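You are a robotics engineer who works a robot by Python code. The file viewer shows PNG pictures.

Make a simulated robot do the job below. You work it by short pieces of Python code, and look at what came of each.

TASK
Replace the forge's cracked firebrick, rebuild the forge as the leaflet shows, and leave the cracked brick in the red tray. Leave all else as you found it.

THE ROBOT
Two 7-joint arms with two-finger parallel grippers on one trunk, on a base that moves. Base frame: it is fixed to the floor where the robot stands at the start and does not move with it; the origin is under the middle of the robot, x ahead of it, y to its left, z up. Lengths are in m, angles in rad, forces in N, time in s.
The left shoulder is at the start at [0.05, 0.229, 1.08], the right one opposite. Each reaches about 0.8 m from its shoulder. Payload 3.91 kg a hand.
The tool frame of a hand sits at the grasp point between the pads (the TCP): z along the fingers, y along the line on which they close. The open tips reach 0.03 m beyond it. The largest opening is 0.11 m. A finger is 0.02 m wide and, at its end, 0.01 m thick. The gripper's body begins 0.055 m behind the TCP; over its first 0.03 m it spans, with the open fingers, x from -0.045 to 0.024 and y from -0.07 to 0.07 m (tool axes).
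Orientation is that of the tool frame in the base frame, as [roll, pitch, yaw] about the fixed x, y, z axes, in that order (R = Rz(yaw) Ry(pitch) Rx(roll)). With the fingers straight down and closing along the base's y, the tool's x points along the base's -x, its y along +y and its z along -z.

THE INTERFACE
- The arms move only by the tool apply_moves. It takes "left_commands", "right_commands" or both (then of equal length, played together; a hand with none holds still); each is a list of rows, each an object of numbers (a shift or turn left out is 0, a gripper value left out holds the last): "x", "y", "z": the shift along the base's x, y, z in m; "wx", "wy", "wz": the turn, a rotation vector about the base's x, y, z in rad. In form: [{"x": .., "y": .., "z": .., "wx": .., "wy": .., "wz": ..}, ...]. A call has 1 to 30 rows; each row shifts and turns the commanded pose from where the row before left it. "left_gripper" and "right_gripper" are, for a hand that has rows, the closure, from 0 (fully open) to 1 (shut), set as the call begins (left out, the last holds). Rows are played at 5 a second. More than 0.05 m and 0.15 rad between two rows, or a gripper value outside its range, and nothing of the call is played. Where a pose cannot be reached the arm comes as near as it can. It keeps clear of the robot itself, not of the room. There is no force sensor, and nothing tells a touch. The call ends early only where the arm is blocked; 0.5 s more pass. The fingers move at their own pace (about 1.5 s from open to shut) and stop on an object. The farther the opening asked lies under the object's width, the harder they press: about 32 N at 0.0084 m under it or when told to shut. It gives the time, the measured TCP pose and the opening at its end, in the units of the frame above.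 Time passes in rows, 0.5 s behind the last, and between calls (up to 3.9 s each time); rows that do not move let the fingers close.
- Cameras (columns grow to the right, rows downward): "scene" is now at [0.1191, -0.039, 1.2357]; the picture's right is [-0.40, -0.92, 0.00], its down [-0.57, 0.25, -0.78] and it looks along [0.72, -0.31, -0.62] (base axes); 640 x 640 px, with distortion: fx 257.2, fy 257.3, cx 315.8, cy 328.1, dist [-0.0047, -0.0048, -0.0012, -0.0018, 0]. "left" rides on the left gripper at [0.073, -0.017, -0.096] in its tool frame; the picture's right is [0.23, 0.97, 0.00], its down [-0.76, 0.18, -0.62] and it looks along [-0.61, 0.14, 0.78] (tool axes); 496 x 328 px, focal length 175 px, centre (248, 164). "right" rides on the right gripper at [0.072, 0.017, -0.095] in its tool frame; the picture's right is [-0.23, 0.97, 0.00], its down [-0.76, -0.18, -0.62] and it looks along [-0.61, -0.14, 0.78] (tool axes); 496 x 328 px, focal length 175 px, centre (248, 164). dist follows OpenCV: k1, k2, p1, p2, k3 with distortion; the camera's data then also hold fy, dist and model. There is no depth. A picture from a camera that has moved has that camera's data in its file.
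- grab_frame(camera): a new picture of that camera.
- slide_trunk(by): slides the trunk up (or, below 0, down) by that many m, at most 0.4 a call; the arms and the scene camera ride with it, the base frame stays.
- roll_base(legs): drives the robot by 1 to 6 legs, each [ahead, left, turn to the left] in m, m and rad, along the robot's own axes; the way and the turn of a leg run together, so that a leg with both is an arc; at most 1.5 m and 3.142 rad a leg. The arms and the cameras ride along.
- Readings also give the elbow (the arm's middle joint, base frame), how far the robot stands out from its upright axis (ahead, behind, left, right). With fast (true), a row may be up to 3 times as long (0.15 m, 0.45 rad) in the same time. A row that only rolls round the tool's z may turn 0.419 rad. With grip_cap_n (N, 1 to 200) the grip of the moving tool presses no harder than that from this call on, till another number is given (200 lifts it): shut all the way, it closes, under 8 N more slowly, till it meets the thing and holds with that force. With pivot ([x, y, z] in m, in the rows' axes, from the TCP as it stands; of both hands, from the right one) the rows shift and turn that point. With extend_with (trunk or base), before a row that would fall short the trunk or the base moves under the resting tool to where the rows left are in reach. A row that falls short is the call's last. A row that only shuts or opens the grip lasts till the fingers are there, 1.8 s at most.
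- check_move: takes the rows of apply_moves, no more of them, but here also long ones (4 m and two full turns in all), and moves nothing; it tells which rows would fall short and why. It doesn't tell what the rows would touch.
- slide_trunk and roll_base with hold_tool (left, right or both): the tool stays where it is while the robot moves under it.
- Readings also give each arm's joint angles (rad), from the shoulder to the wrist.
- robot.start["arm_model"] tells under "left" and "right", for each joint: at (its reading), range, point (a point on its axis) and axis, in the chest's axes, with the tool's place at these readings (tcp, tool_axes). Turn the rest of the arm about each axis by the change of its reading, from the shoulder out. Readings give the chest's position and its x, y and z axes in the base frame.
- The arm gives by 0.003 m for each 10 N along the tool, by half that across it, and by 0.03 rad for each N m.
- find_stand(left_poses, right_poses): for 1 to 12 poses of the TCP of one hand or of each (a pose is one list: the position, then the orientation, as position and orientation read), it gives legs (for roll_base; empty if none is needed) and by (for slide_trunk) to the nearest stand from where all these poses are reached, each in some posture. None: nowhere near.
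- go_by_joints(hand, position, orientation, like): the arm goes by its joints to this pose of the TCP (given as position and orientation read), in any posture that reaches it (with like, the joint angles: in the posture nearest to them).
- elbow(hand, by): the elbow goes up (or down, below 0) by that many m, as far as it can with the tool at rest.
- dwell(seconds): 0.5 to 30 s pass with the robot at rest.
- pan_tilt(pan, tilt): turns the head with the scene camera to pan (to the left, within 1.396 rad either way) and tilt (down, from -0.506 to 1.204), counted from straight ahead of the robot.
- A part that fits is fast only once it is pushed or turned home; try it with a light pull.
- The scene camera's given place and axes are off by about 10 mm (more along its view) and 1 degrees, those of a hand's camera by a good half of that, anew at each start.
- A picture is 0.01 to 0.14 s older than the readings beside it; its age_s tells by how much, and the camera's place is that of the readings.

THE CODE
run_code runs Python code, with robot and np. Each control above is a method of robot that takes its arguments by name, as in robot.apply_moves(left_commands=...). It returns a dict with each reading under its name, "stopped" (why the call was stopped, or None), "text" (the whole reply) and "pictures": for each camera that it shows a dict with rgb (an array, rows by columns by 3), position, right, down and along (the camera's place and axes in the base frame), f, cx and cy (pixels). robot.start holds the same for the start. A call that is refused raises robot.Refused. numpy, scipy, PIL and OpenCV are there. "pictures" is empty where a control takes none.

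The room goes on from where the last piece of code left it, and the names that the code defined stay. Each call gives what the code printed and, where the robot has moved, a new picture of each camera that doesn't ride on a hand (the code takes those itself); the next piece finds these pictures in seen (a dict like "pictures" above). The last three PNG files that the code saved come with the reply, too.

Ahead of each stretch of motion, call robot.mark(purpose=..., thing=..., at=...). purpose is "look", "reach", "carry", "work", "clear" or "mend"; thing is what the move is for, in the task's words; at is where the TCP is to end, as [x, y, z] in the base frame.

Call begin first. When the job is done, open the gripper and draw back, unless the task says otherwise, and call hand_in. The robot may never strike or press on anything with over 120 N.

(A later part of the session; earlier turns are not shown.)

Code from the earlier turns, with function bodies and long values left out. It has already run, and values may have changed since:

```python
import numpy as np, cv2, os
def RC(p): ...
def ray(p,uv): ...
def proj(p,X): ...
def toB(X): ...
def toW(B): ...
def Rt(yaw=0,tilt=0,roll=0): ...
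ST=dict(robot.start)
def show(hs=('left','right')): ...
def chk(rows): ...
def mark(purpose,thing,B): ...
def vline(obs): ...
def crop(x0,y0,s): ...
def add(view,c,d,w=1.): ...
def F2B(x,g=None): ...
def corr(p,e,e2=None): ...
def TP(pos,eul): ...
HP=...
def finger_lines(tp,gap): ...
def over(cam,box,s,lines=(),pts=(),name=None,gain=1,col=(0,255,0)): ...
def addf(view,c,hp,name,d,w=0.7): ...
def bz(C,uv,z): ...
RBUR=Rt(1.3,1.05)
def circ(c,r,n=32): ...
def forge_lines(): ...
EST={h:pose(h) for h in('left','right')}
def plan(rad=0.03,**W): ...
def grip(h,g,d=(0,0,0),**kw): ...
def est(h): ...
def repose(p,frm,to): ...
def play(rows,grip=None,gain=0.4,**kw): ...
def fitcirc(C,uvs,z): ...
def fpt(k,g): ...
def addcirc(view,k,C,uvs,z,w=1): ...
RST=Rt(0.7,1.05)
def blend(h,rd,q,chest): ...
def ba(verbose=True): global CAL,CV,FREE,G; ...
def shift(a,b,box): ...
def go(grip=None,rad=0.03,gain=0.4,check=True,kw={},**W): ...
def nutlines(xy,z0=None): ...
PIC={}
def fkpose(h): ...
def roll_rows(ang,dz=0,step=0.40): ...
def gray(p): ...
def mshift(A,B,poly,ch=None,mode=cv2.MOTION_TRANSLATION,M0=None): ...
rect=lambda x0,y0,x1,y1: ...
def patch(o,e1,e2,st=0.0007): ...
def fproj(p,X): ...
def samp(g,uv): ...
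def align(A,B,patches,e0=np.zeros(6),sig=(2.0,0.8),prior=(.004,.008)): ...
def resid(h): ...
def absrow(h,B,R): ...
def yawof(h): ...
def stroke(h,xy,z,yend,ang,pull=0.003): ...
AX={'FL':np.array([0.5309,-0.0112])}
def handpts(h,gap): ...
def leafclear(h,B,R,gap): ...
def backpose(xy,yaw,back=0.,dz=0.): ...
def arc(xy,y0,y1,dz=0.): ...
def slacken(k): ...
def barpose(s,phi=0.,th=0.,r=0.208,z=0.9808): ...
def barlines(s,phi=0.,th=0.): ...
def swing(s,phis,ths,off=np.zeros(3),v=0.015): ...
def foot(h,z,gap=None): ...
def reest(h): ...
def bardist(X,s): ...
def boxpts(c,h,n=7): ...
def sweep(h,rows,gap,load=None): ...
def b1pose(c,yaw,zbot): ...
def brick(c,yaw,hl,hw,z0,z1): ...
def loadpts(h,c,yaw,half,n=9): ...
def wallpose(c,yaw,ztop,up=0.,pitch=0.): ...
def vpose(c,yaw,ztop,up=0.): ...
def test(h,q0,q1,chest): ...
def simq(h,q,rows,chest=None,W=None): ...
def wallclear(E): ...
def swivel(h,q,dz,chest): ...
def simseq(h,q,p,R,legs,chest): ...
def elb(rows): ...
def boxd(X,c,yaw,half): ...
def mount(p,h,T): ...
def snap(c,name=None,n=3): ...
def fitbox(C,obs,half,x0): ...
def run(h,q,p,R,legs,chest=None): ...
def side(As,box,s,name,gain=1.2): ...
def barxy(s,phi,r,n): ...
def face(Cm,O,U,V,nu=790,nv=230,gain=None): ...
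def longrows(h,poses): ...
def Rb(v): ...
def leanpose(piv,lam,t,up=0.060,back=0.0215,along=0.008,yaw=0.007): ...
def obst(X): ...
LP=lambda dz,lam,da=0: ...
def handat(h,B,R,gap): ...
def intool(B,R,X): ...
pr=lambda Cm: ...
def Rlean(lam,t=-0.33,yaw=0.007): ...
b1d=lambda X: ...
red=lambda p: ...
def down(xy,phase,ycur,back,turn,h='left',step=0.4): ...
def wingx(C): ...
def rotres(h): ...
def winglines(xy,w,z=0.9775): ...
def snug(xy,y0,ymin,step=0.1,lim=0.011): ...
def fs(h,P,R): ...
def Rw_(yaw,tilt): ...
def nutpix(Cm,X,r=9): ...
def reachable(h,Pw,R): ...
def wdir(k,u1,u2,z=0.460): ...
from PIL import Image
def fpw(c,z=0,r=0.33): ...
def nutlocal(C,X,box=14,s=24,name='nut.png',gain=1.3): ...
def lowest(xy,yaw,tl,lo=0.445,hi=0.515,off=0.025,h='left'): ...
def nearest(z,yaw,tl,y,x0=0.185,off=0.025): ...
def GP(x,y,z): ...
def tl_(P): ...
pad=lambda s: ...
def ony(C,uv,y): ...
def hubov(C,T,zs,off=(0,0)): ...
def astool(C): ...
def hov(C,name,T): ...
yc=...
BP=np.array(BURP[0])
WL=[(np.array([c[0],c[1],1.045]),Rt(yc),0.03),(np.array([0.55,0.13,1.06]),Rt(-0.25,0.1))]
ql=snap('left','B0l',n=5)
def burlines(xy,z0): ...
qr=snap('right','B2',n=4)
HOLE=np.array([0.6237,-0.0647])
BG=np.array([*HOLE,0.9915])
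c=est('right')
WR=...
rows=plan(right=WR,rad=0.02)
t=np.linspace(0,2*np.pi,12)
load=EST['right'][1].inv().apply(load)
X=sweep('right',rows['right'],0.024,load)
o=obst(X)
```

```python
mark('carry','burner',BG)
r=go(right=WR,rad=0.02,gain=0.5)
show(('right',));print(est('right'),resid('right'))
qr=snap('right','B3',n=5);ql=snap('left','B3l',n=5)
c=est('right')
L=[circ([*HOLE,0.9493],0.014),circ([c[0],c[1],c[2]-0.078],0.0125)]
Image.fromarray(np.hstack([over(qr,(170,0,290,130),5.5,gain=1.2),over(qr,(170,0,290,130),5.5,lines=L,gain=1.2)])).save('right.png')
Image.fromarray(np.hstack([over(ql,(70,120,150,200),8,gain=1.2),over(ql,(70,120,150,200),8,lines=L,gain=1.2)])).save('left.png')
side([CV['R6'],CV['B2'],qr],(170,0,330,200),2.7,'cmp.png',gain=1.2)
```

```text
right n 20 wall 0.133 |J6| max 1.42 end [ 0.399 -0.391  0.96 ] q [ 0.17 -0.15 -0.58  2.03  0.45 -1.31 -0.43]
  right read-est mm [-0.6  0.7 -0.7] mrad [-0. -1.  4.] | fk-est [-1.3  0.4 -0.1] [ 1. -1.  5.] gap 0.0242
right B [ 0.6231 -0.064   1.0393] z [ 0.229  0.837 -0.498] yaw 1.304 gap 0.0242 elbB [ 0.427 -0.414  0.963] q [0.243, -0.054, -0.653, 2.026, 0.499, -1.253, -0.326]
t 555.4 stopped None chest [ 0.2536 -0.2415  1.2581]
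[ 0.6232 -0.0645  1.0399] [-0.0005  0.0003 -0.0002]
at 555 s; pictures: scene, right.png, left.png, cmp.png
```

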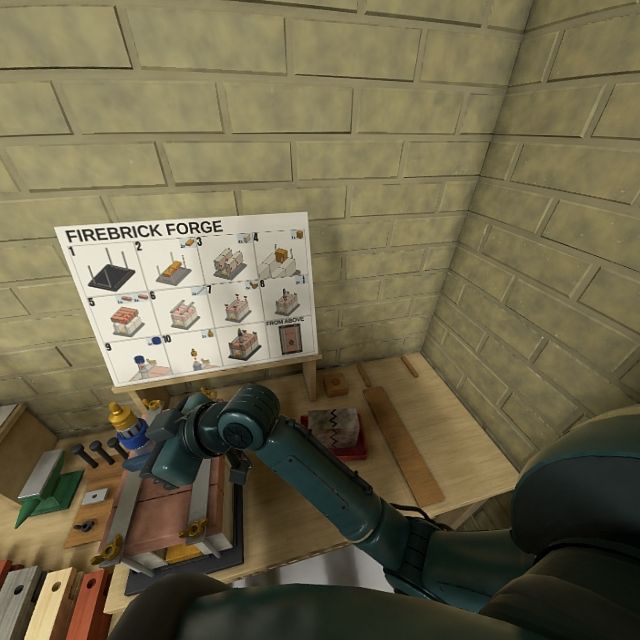

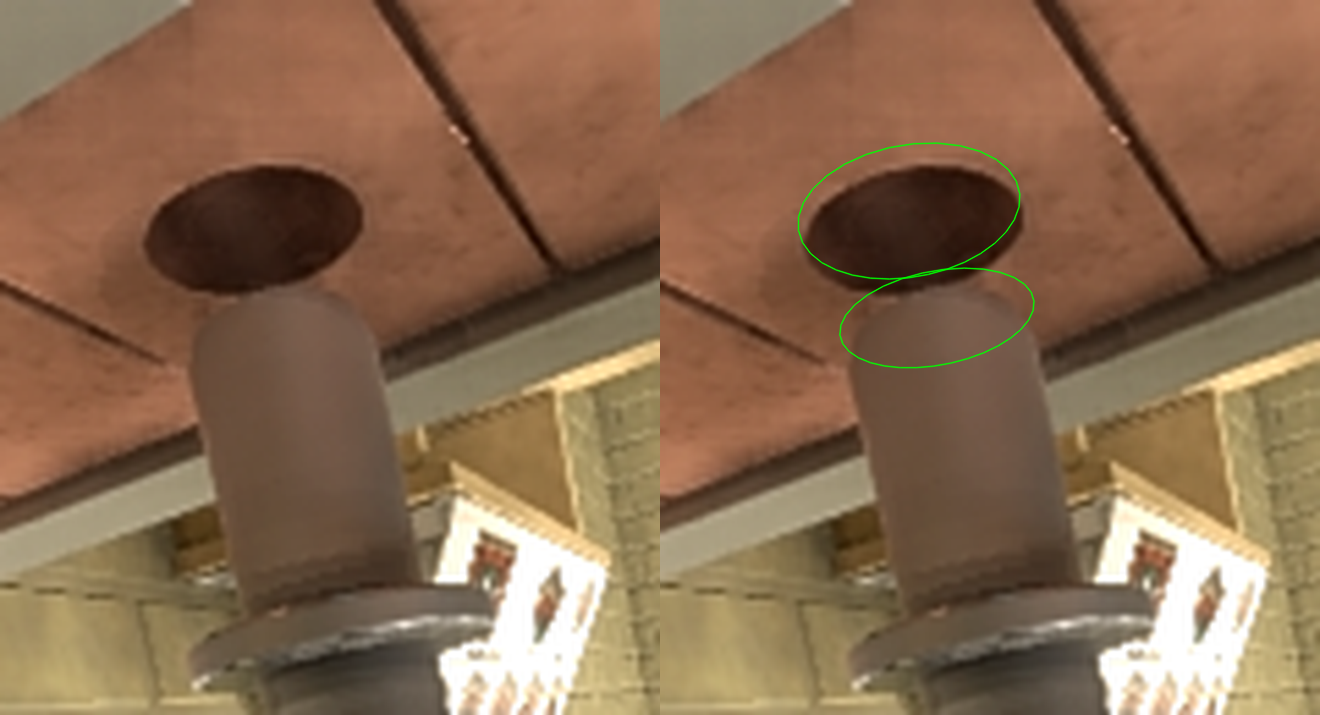

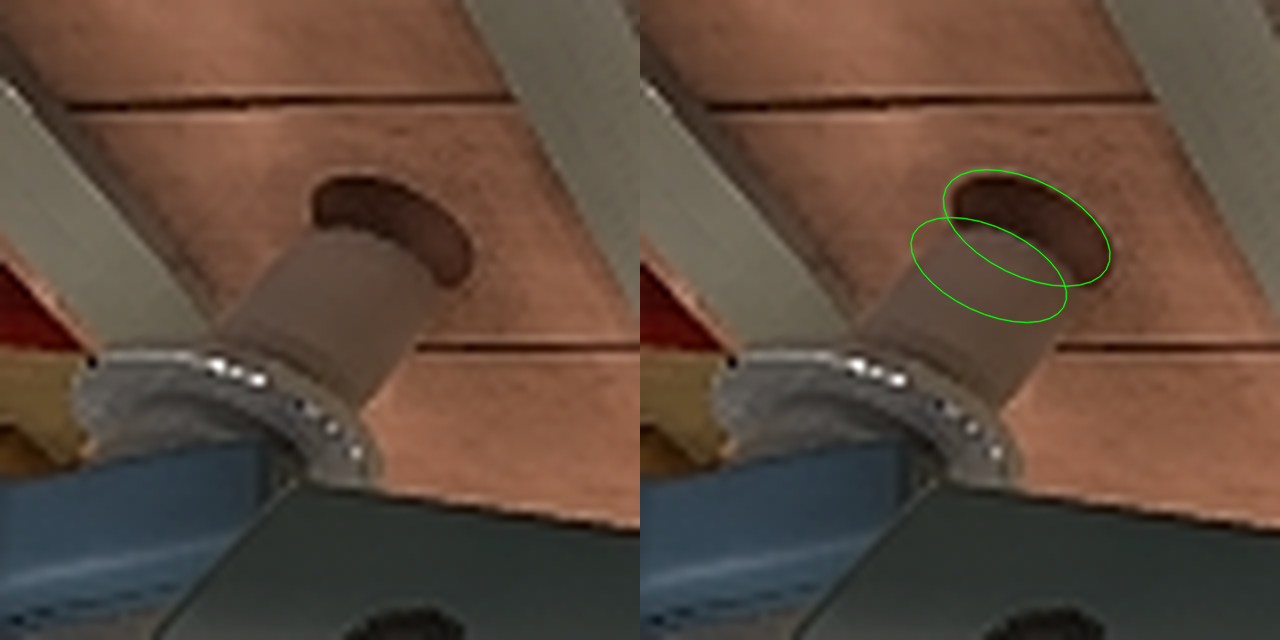

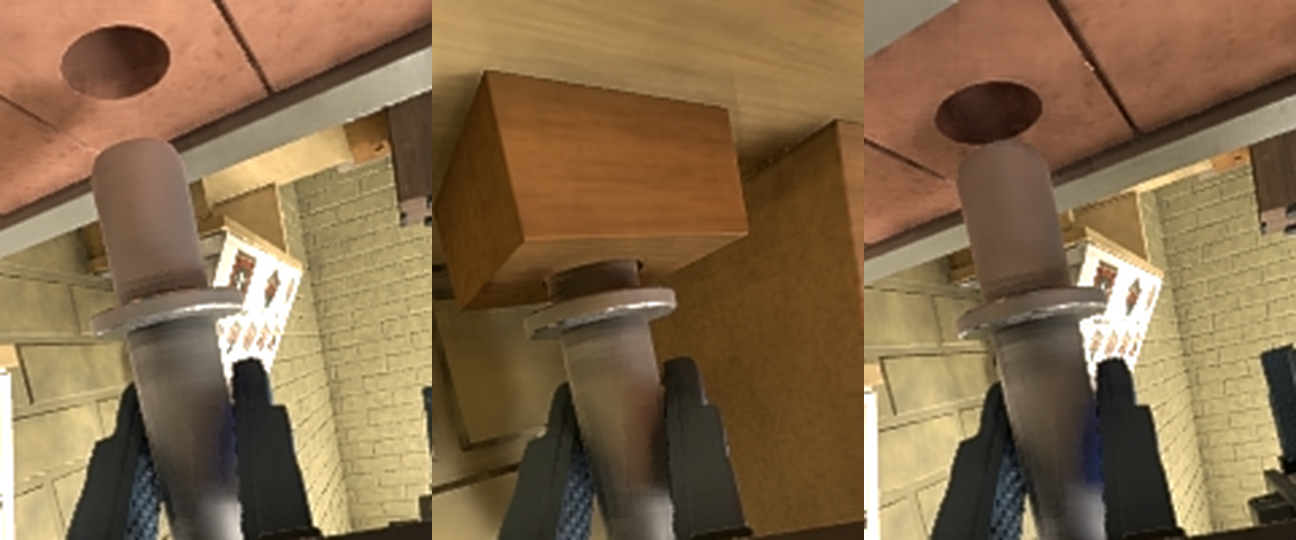

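```python
def holefit(C,box,thr=None):
    g=cv2.resize(C['rgb'][box[1]:box[3],box[0]:box[2],0].astype(np.float32),None,fx=6,fy=6,interpolation=cv2.INTER_CUBIC)
    bg=np.median(g[:12]);m=(g<bg*(thr or 0.72)).astype(np.uint8)
    m=cv2.morphologyEx(m,cv2.MORPH_OPEN,np.ones((15,15),np.uint8))
    cs,_=cv2.findContours(m,cv2.RETR_EXTERNAL,cv2.CHAIN_APPROX_NONE);cn=max(cs,key=cv2.contourArea)[:,0]
    uv=(cn+0.5)/6+box[:2];P=np.array([bz(C,u,0.9493)[:2] for u in uv[::4]])
    keep=np.ones(len(P),bool)
    for i in range(4):
        A=np.c_[2*P[keep],np.ones(keep.sum())];s=np.linalg.lstsq(A,(P[keep]**2).sum(1),rcond=None)[0];r_=np.sqrt(s[2]+s[0]**2+s[1]**2)
        e=np.abs(np.linalg.norm(P-s[:2],axis=1)-r_);keep=e<max(0.0005,np.percentile(e,75))
    return s[:2].round(4),round(r_,4),round(e[keep].std(),5),keep.mean().round(2)
print('now',holefit(CV['B3'],(192,25,240,56)))
print('R6',holefit(CV['R6'],(189,5,237,41),0.85),toB(HP['R6'][0][0]))
print('left N12',holefit(CV['N12'],(325,4,382,66),0.8))
print('left B0l',holefit(CV['B0l'],(104,138,133,159),0.75))
```

```text
now (array([ 0.6258, -0.0603]), np.float64(0.0147), np.float64(0.00013), np.float64(0.75))
R6 (array([ 0.6291, -0.0602]), np.float64(0.016), np.float64(0.00072), np.float64(0.75)) [ 0.6246 -0.064   1.0513]
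left N12 (array([ 0.6216, -0.0643]), np.float64(0.0136), np.float64(7e-05), np.float64(1.0))
left B0l (array([ 0.6249, -0.0633]), np.float64(0.0135), np.float64(0.00011), np.float64(0.9))
at 555 s; pictures: none, as the robot has not moved
```

```python
tx=np.array([0.6236,-0.0643])
r=go(right=[(np.array([*tx,1.017]),RBUR,0.008)],gain=0)
rs=resid('right');print(rs)
if rs[2]<0.002:
    r=go(right=[(np.array([*tx,0.9912]),RBUR,0.009)],gain=0)
    print(resid('right'))
qr=snap('right','B4',n=4);ql=snap('left','B4l',n=4)
side([CV['R5'],qr],(170,40,330,200),4,'cmp.png',gain=1.2)
over(ql,(70,120,150,200),10,gain=1.2,name='left.png');print(toB(HP['R5'][0][0]))
```

```text
right n 5 wall 0.251 |J6| max 1.25 end [ 0.415 -0.424  0.958] q [ 0.21 -0.03 -0.66  1.99  0.5  -1.18 -0.36]
  right read-est mm [ 0.4 -0.4  1. ] mrad [-0. -0.  4.] | fk-est [-0.5 -0.4  0.4] [ 2. -1.  6.] gap 0.0242
[-0.0001 -0.0004  0.0006]
right n 5 wall 0.242 |J6| max 1.18 end [ 0.408 -0.433  0.955] q [ 0.18 -0.01 -0.67  1.95  0.52 -1.11 -0.4 ]
  right read-est mm [-0.2 -1.2 -0.1] mrad [ 2. -1.  2.] | fk-est [ 0.1 -0.3  1.6] [ 4. -2.  5.] gap 0.0242
[-0.     -0.0006  0.0009]
[ 0.6261 -0.0642  0.9908]
at 558 s; pictures: scene, cmp.png, left.png
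```

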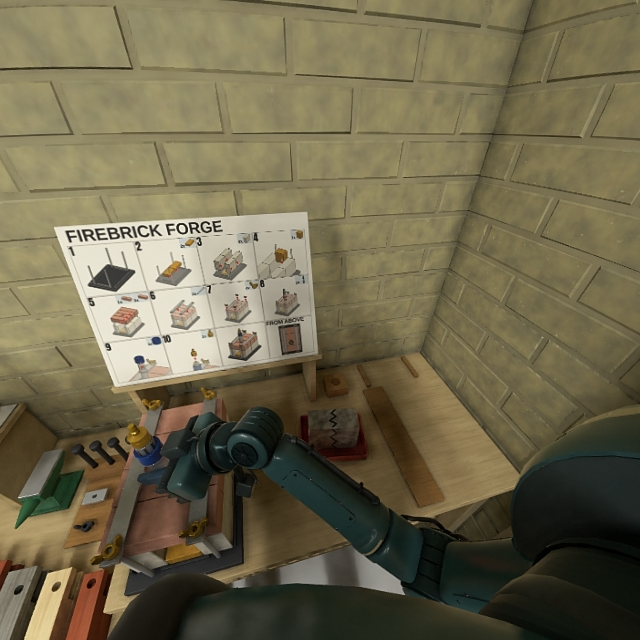

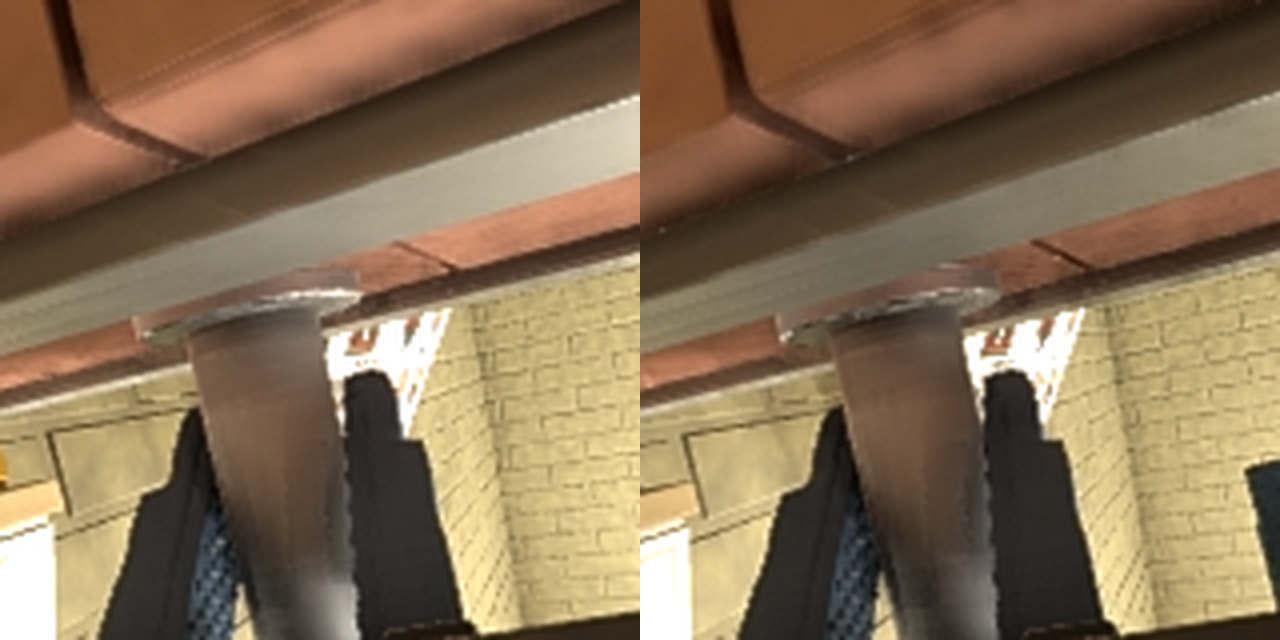

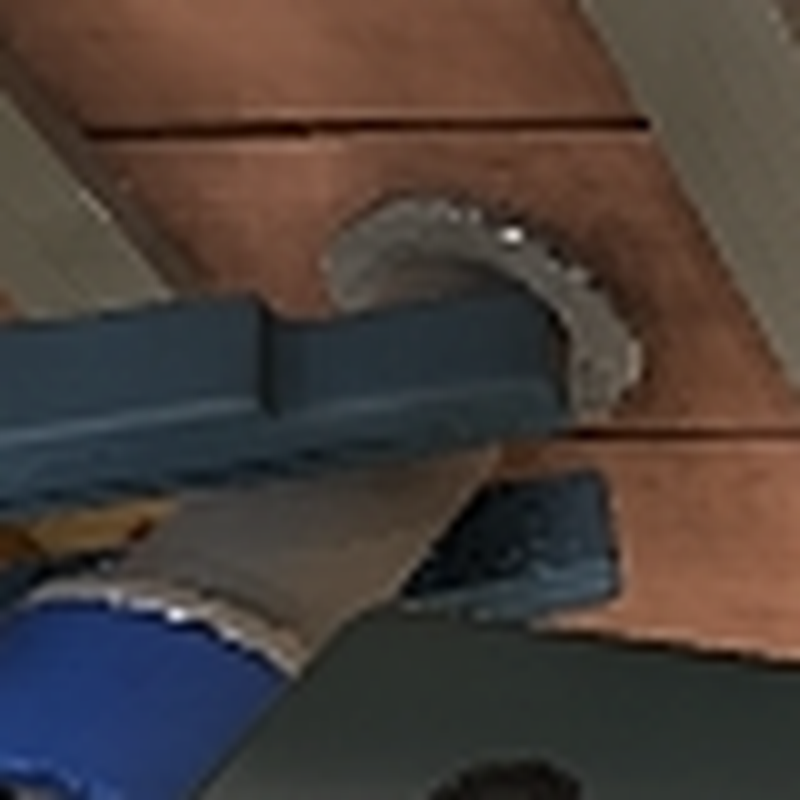

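```python
mark('work','burner',BG)
r=play({'right':[dict(z=-0.002),dict(z=-0.002)]},gain=0);print('press',resid('right'),est('right'))
q1=snap('right','B5',n=3)
r=play({'right':[dict(z=0.0035),dict(z=0.0035)]},gain=0);print('pull',resid('right'),est('right'))
q2=snap('right','B6',n=3)
side([CV['R5'],q1,q2],(190,70,290,150),4.4,'cmp.png',gain=1.2)
poly=[(175,60),(320,45),(320,85),(175,100)]
print(mshift(CV['R5'],q1,poly)[0][:,2],mshift(CV['R5'],q2,poly)[0][:,2],mshift(CV['R5'],CV['B4'],poly)[0][:,2])
```

```text
right read-est mm [-0.2 -1.2  3.9] mrad [3. 0. 7.] | fk-est [ 0.3 -0.6  4.1] [ 3. -2.  5.] gap 0.0242
press [ 0.0001 -0.0008  0.004 ] [ 0.6236 -0.0643  0.9872]
  right read-est mm [ 1.7 -1.  -0.6] mrad [0. 0. 3.] | fk-est [-0.1 -0.9 -0.9] [-1.  0.  5.] gap 0.0242
pull [ 0.0007 -0.001  -0.0008] [ 0.6236 -0.0643  0.9942]
[ 3.4593 -1.9303] [-25.5527  -2.4217] [ 3.4184 -2.3502]
at 559 s; pictures: scene, cmp.png
```

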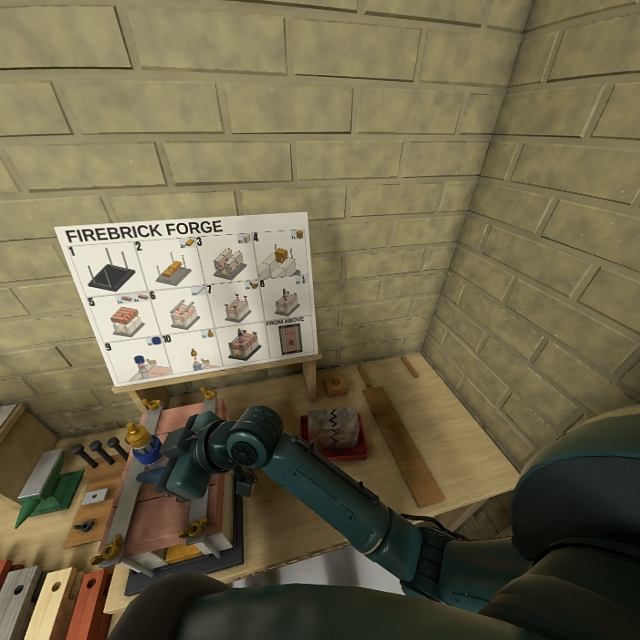

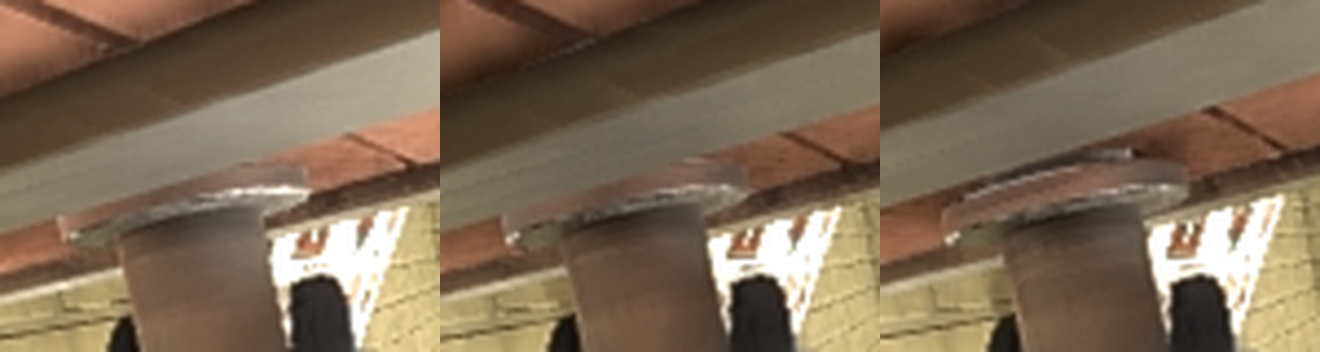

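```python
S=snap('scene','S20',n=8)
def onleaf(C,uv):
    o,d=ray(C,uv);o=toB(o);d=toB(d);n=np.array([1,0,-0.327]);t=(0.805-0.327-n@o)/(n@d);return o+t*d
def leafpt(b,z): return np.stack([0.805+0.327*(z-1.0),b,z],-1)
P8=onleaf(S,(287,298));print(P8,onleaf(S,(57,228)),onleaf(S,(315,355)))
sc=[]
for k,C in CV.items():
    try:
        Xc=(toW(P8)-C['position'])@RC(C).T
        if Xc[2]<0.03: continue
        uv=proj(C,toW(np.array([P8,P8+[0,0.02,0],P8+[0.0065,0,0.02]])));H,W=C['rgb'].shape[:2]
        if 10<uv[0,0]<W-10 and 10<uv[0,1]<H-10:
            A=abs(np.cross(uv[1]-uv[0],uv[2]-uv[0]));col=C['rgb'][int(uv[0,1])-6:int(uv[0,1])+6,int(uv[0,0])-6:int(uv[0,0])+6].mean()
            if col>90: sc.append((round(float(A)),k,round(col)))
    except Exception as e: pass
sc.sort(reverse=True);print(sc[:12])
def rect(C,b0,b1,z0,z1,res=0.00025):
    bb,zz=np.meshgrid(np.arange(b0,b1,-res),np.arange(z1,z0,-res*0.95));uv=proj(C,toW(leafpt(bb,zz).reshape(-1,3))).reshape(*bb.shape,2).astype(np.float32)
    return cv2.remap(C['rgb'],uv[...,0]-0.5,uv[...,1]-0.5,cv2.INTER_LANCZOS4)
ims=[rect(CV[k],P8[1]+0.07,P8[1]-0.06,P8[2]-0.06,P8[2]+0.06,0.0003) for _,k,_ in sc[:5]]+[rect(S,P8[1]+0.07,P8[1]-0.06,P8[2]-0.06,P8[2]+0.06,0.0003)]
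Image.fromarray(np.vstack([np.hstack(ims[:3]),np.hstack(ims[3:6])])).save('leaf.png')
Image.fromarray(rect(S,0.085,-0.395,0.98,1.31,0.00036)).save('leafall.png')
```

```text
[ 0.8491 -0.3073  1.1348] [0.8988 0.054  1.2867] [ 0.8054 -0.3573  1.0012]
[(394, 'L13', 112), (393, 'R2', 142), (265, 'S7', 100), (125, 'S5', 127), (125, 'S4', 127), (125, 'S3', 125), (125, 'S2', 127), (99, 'S_r3', 105), (99, 'S6', 107), (98, 'S_r2', 106), (98, 'S_r1', 107), (98, 'S9', 105)]
at 559 s; pictures: leaf.png, leafall.png
```

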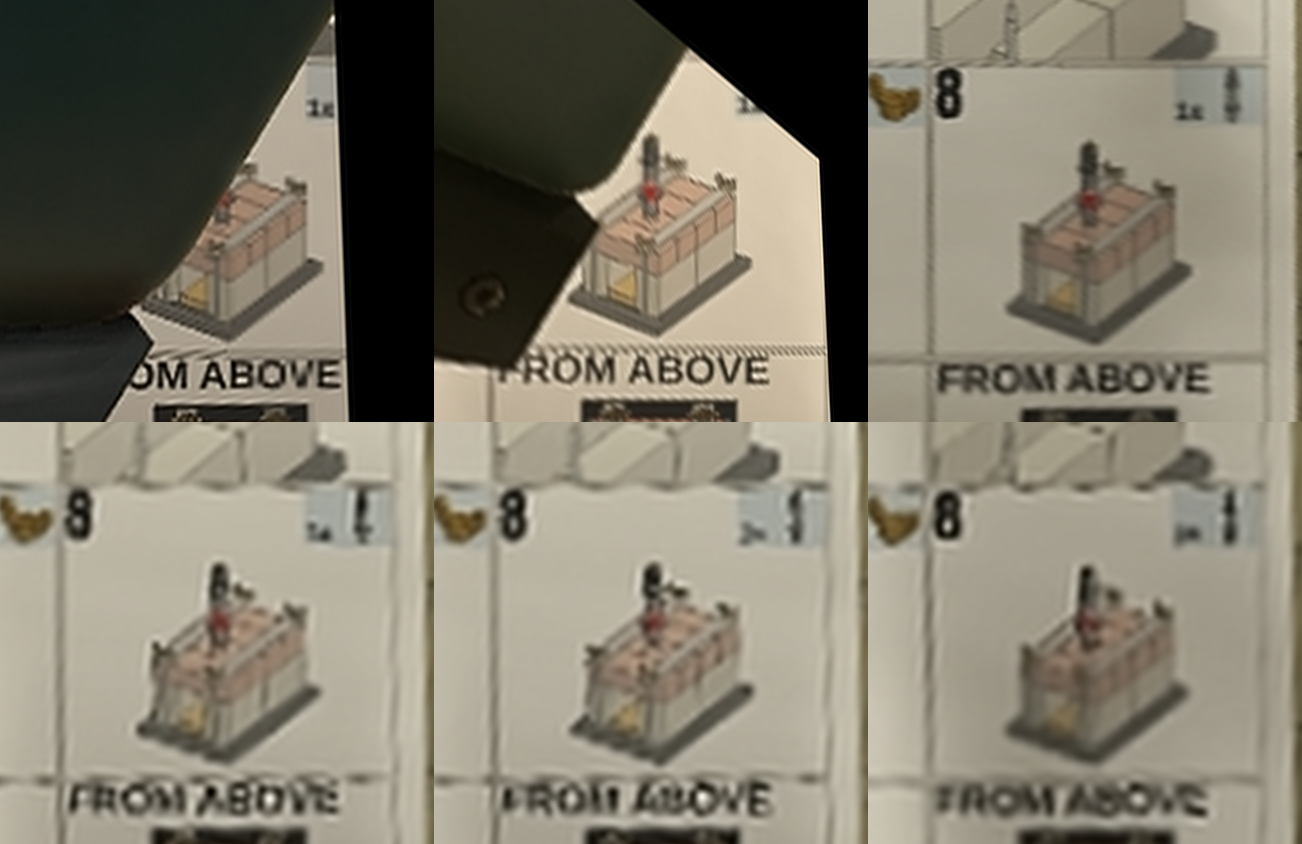

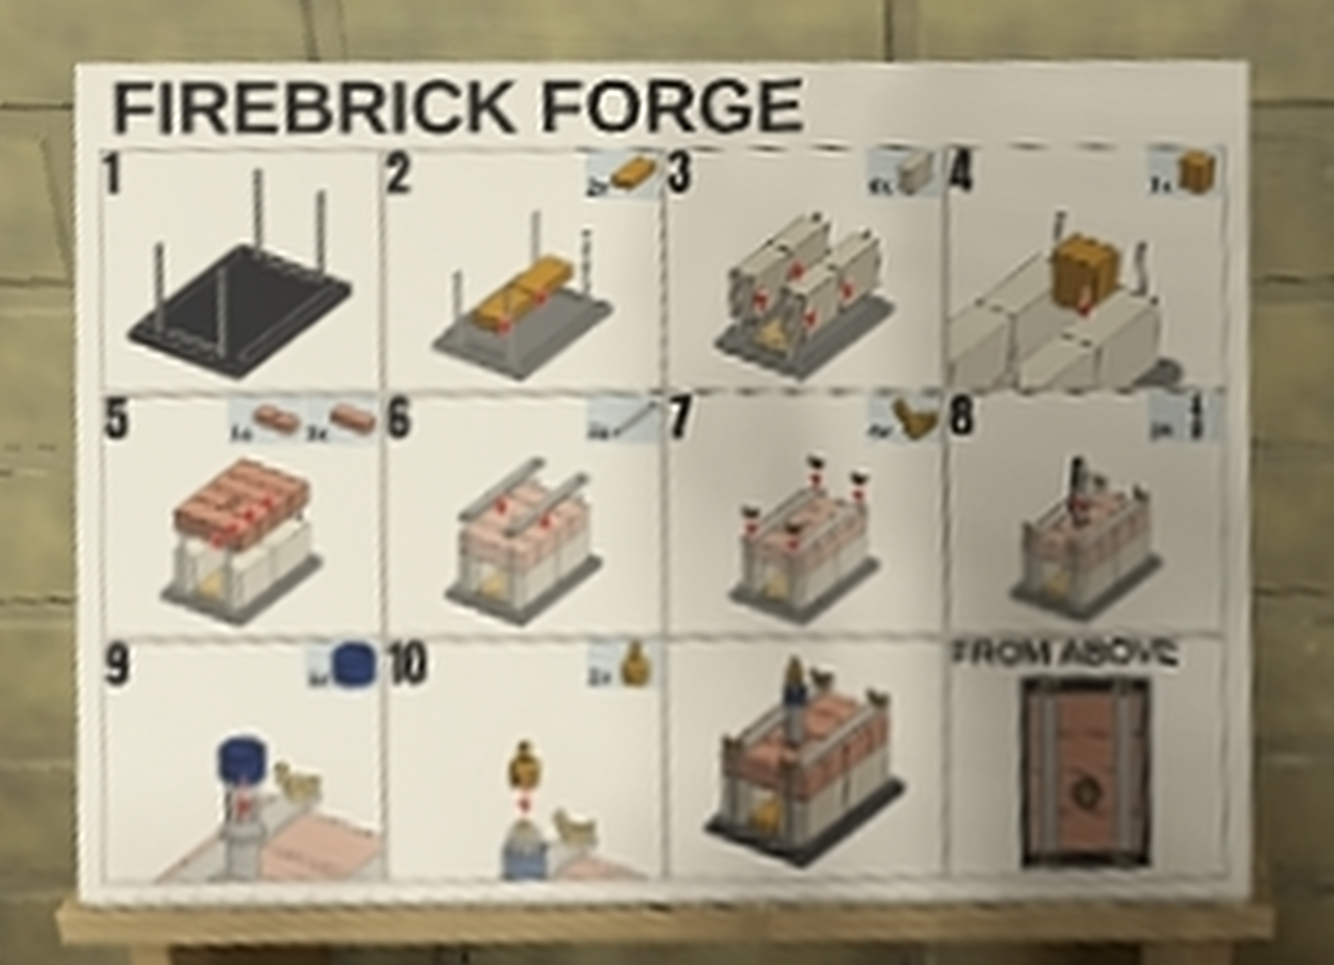

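```python
tx=np.array([0.6238,-0.0650])
r=go(right=[(np.array([*tx,1.033]),RBUR,0.015)],gain=0);print('clear',resid('right'))
r=go(right=[(np.array([*tx,0.994]),RBUR,0.012),(np.array([*tx,0.9845]),RBUR,0.004)],gain=0,rad=0.002);print('press',resid('right'),est('right'))
q1=snap('right','B7',n=3)
r=play({'right':[dict(z=0.0045),dict(z=0.0042)]},gain=0);print('pull',resid('right'),est('right'))
q2=snap('right','B8',n=3)
side([CV['B5'],q1,q2],(190,70,290,150),4.4,'cmp.png',gain=1.2)
```

```text
right n 5 wall 0.243 |J6| max 1.23 end [ 0.424 -0.421  0.961] q [ 0.24 -0.04 -0.66  2.02  0.51 -1.23 -0.33]
  right read-est mm [ 1.  -0.3  0.6] mrad [ 3. -1.  3.] | fk-est [-0.6  0.  -0. ] [ 2. -1.  6.] gap 0.0242
clear [ 0.0001 -0.0001  0.0002]
right n 8 wall 0.242 |J6| max 1.23 end [ 0.403 -0.433  0.955] q [ 0.16 -0.01 -0.66  1.93  0.52 -1.09 -0.43]
  right read-est mm [-0.8 -1.7  6.8] mrad [ 5. -3. -4.] | fk-est [ 0.2 -0.5  7. ] [ 5. -4. -0.] gap 0.0242
press [-0.0002 -0.001   0.0069] [ 0.6238 -0.065   0.9845]
  right read-est mm [-0.7 -0.5  1.5] mrad [-3. -0. -4.] | fk-est [-1.5  0.2  1.5] [-2. -2. -2.] gap 0.0242
pull [-0.0012 -0.0001  0.0015] [ 0.6238 -0.065   0.9932]
at 564 s; pictures: scene, cmp.png
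```

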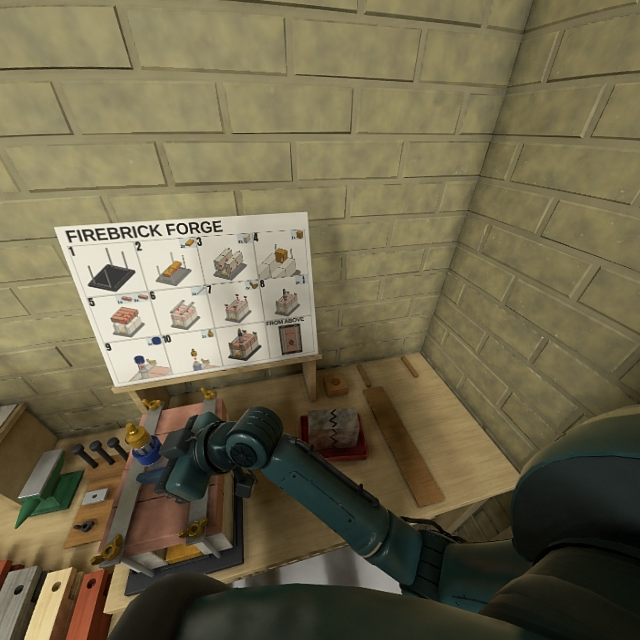

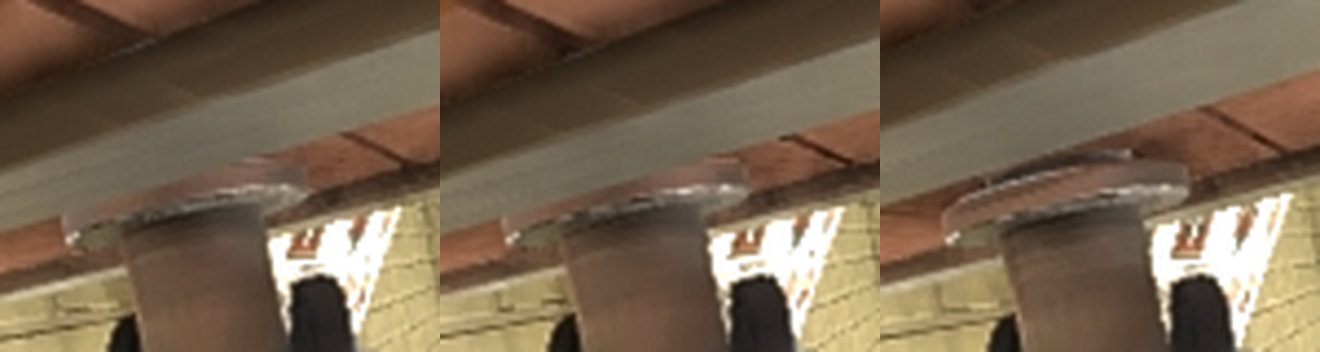

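```python
r=play({'right':[dict(z=-0.0025),dict(z=-0.002)]},gain=0);print(resid('right'),est('right'))
q1=snap('right','B9',n=2)
end=np.array([0.585,-0.25,1.08])
mark('clear','burner',end)
r=grip('right',0.06,gain=0.8)
q2=snap('right','B10',n=2)
zt=toB(RBUR.apply([0,0,1]));c=est('right')
r=go(right=[(c-0.075*zt,RBUR,0.025),(end,Rt(1.2,1.0),0.04)])
show()
q3=snap('right','B11',n=4);ql=snap('left','B11l',n=4)
side([CV['R5'],q1,q2],(190,70,290,150),4.4,'cmp.png',gain=1.2)
over(q3,(0,0,496,328),2.5,name='right.png',gain=1.2);over(ql,(0,40,260,260),4.5,name='left.png',gain=1.2)
```

```text
right read-est mm [-0.8 -0.6  3. ] mrad [ 4. -4. -6.] | fk-est [-1.3 -0.4  2.2] [ 3. -3. -2.] gap 0.0242
[-0.0011 -0.0005  0.0025] [ 0.6238 -0.065   0.9887]
  right read-est mm [-0.8 -1.6 -0.3] mrad [ 0. -2. -7.] | fk-est [-0.9 -0.2  1.4] [ 4. -3. -3.] gap 0.0604
right n 8 wall 0.126 |J6| max 1.48 end [ 0.387 -0.549  0.964] q [ 0.03  0.33 -0.27  2.58  0.81 -1.48 -0.21]
Traceback (most recent call last):
  File "code228", line 8, in <module>
    r=go(right=[(c-0.075*zt,RBUR,0.025),(end,Rt(1.2,1.0),0.04)])
  File "code34", line 14, in go
    if 'every row' not in t: raise Exception(t)
                             ^^^^^^^^^^^^^^^^^^
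Exception: right hand would fall short: row 7, 8 (row 7: joint 4 at its end (1 is at the shoulder); short by 0.013 m and 0.017 rad; the last pose is in reach with the trunk moved by -0.2 m; with extend_with the robot looks for a place from which the rows are in reach)
at 565 s; pictures: scene
```

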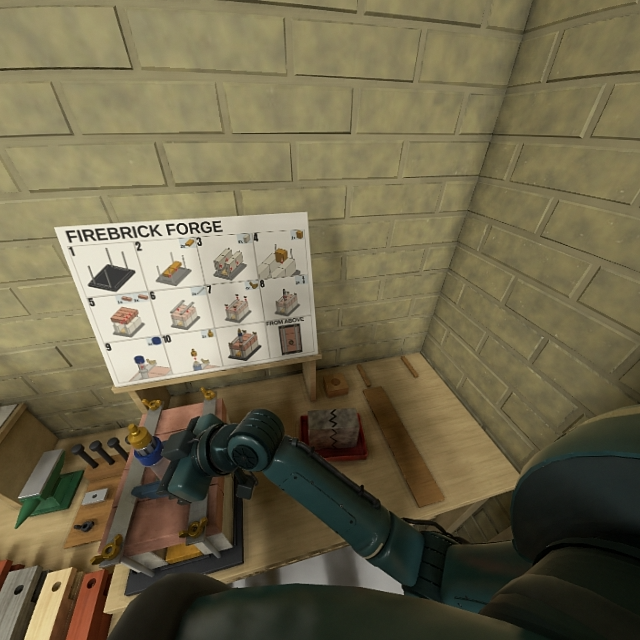

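```python
end=np.array([0.615,-0.25,1.06])
mark('clear','burner',end)
r=go(right=[(c-0.075*zt,RBUR,0.025),(end,RBUR,0.04)])
show()
q3=snap('right','B11',n=4);ql=snap('left','B11l',n=4)
side([CV['R5'],q1,q2],(190,70,290,150),4.4,'cmp.png',gain=1.2)
over(q3,(0,0,496,328),2.5,name='right.png',gain=1.2);over(ql,(0,40,260,260),4.5,name='left.png',gain=1.2)
```

```text
right n 8 wall 0.109 |J6| max 1.33 end [ 0.393 -0.566  0.971] q [ 0.05  0.39 -0.23  2.41  1.   -1.33 -0.4 ]
  right read-est mm [0.9 0.1 1.4] mrad [-5. -2.  6.] | fk-est [-0.8  0.5 -0.2] [-6. -2.  6.] gap 0.0604
left B [0.551  0.1289 1.059 ] z [ 0.092 -0.021 -0.995] yaw -0.254 gap 0.0503 elbB [0.284 0.303 1.266] q [1.742, 1.393, -1.789, 2.234, -1.62, 1.428, -2.723]
right B [ 0.6159 -0.2499  1.0614] z [ 0.228  0.835 -0.501] yaw 1.306 gap 0.0604 elbB [ 0.393 -0.564  0.968] q [0.049, 0.391, -0.229, 2.407, 1.002, -1.34, -0.408]
t 567.5 stopped None chest [ 0.2532 -0.2416  1.2574]
at 567 s; pictures: scene, cmp.png, right.png, left.png
```

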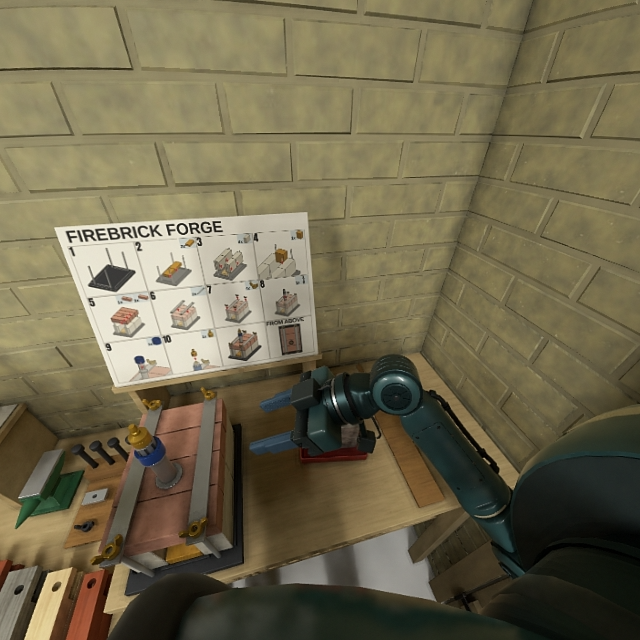

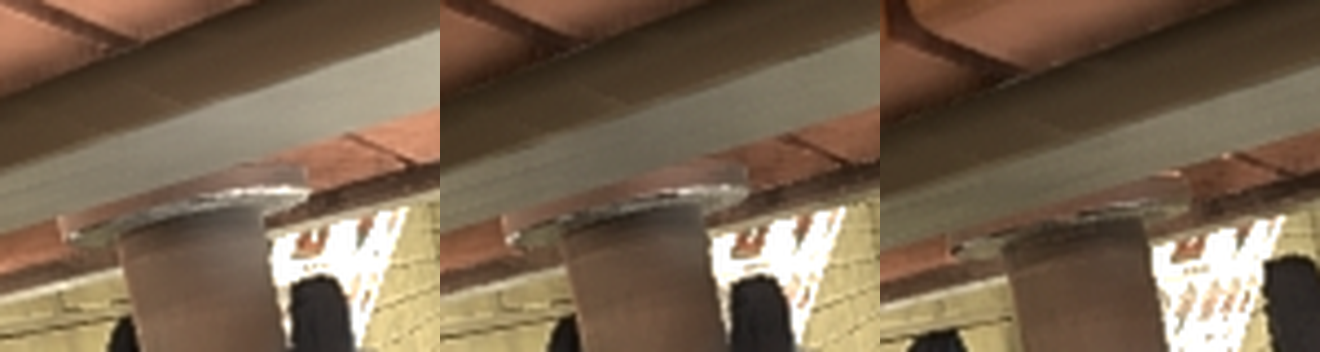

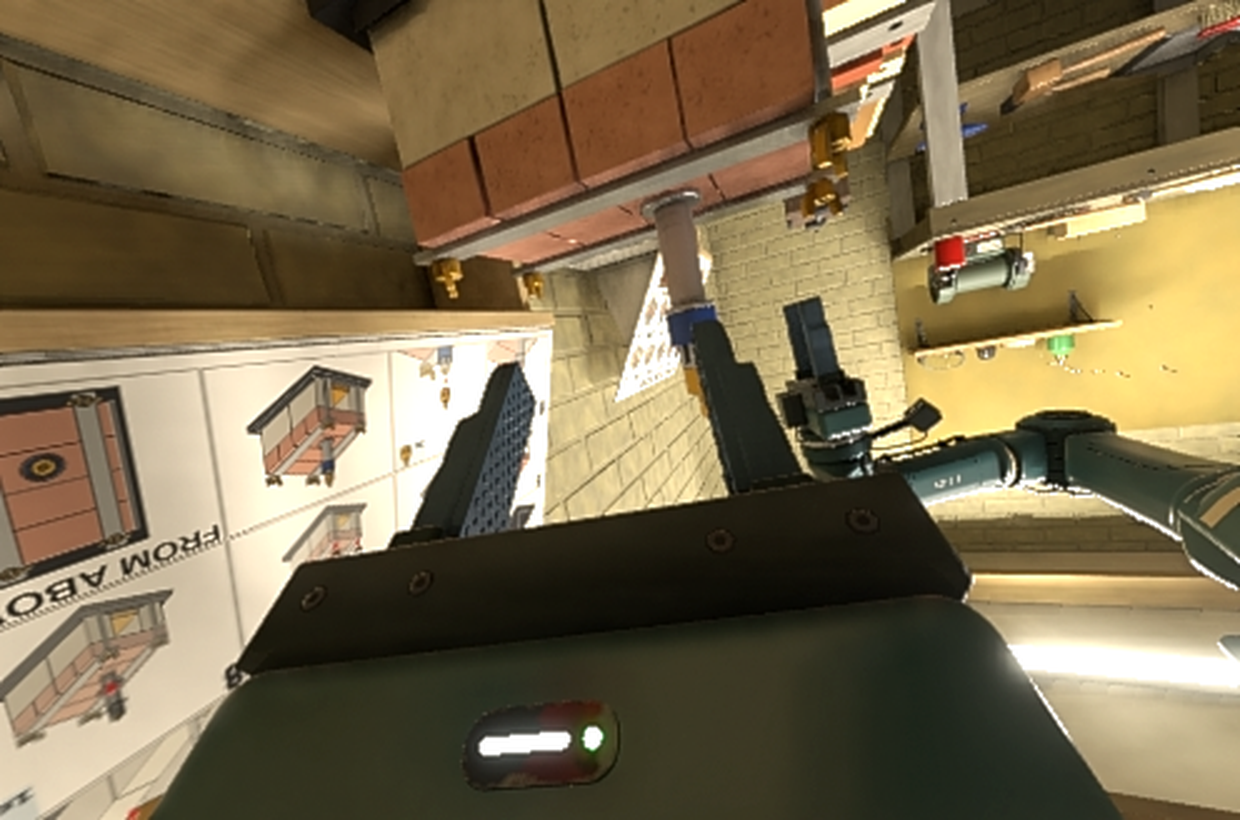

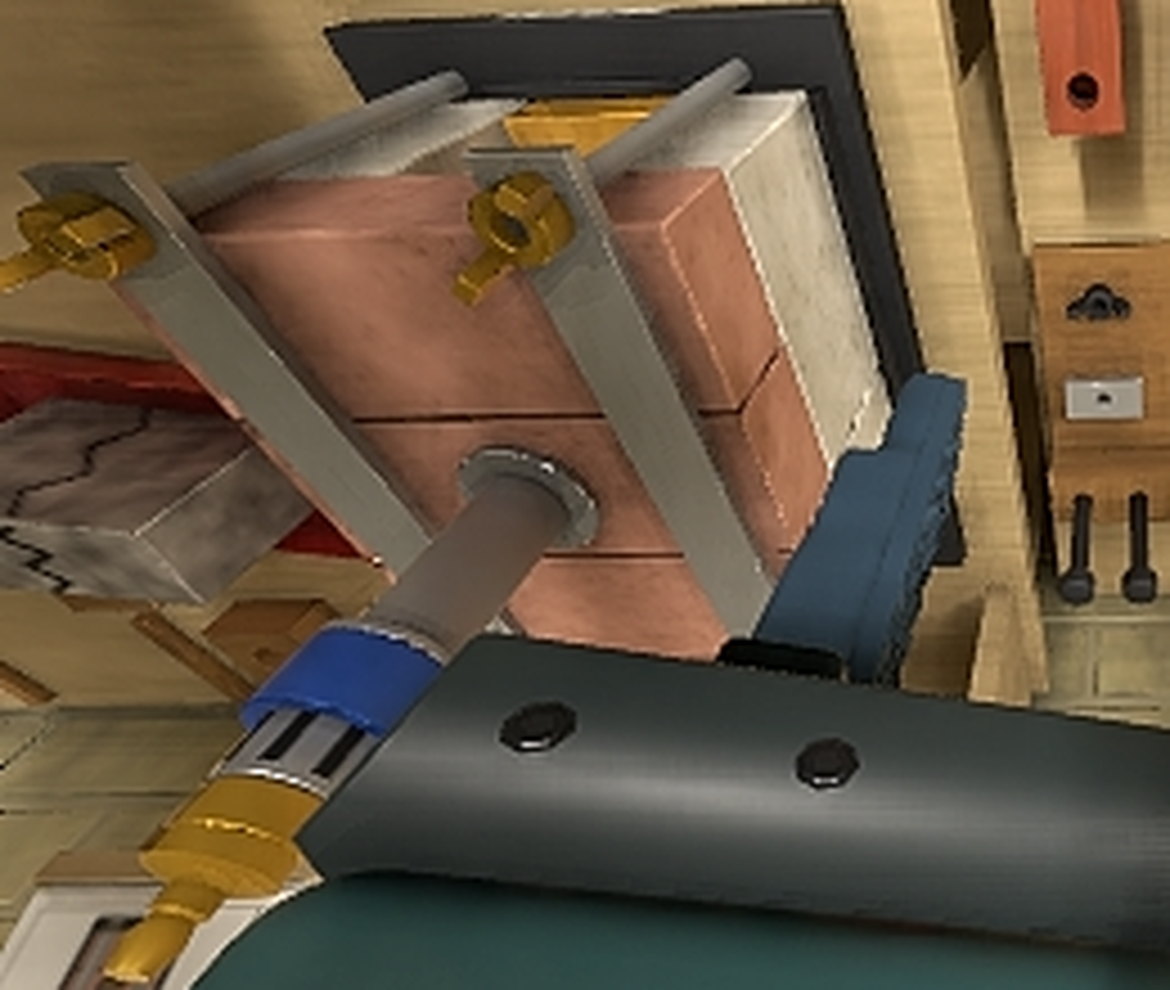

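```python
S=snap('scene','S21',n=6)
print([(k,toB(CV[k]['position']).round(3)) for k in CV if k.startswith('S')])
def top(C,z,a0=0.40,a1=1.02,b0=0.45,b1=-0.80,res=0.001):
    bb,aa=np.meshgrid(np.arange(b0,b1,-res),np.arange(a1,a0,-res));uv=proj(C,toW(np.stack([aa,bb,np.full_like(aa,z)],-1).reshape(-1,3))).reshape(*bb.shape,2).astype(np.float32)
    return np.clip(cv2.remap(C['rgb'],uv[...,0]-0.5,uv[...,1]-0.5,cv2.INTER_LANCZOS4)*1.25,0,255).astype(np.uint8)
k0='S2'
Image.fromarray(np.vstack([top(CV[k0],0.80),top(S,0.80)])).save('cmp.png')
Image.fromarray(np.vstack([top(CV['N0'] if False else CV['S10'],0.80),top(robot.start['pictures']['scene'],0.80)])).save('cmp2.png')
```

```text
[('S0', array([ 0.128, -0.015,  1.232])), ('S1', array([ 0.128, -0.015,  1.333])), ('S2', array([ 0.39 , -0.256,  1.333])), ('S3', array([ 0.39 , -0.256,  1.333])), ('S4', array([ 0.39 , -0.256,  1.332])), ('S5', array([ 0.389, -0.256,  1.332])), ('S_r1', array([ 0.389, -0.255,  1.411])), ('S_r2', array([ 0.389, -0.255,  1.411])), ('S_r3', array([ 0.389, -0.255,  1.41 ])), ('S6', array([ 0.389, -0.255,  1.41 ])), ('S7', array([ 0.349, -0.212,  1.366])), ('S8', array([ 0.389, -0.255,  1.412])), ('S9', array([ 0.389, -0.255,  1.411])), ('S10', array([ 0.389, -0.256,  1.412])), ('S20', array([ 0.381, -0.257,  1.411])), ('S21', array([ 0.381, -0.257,  1.412]))]
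at 567 s; pictures: cmp.png, cmp2.png
```

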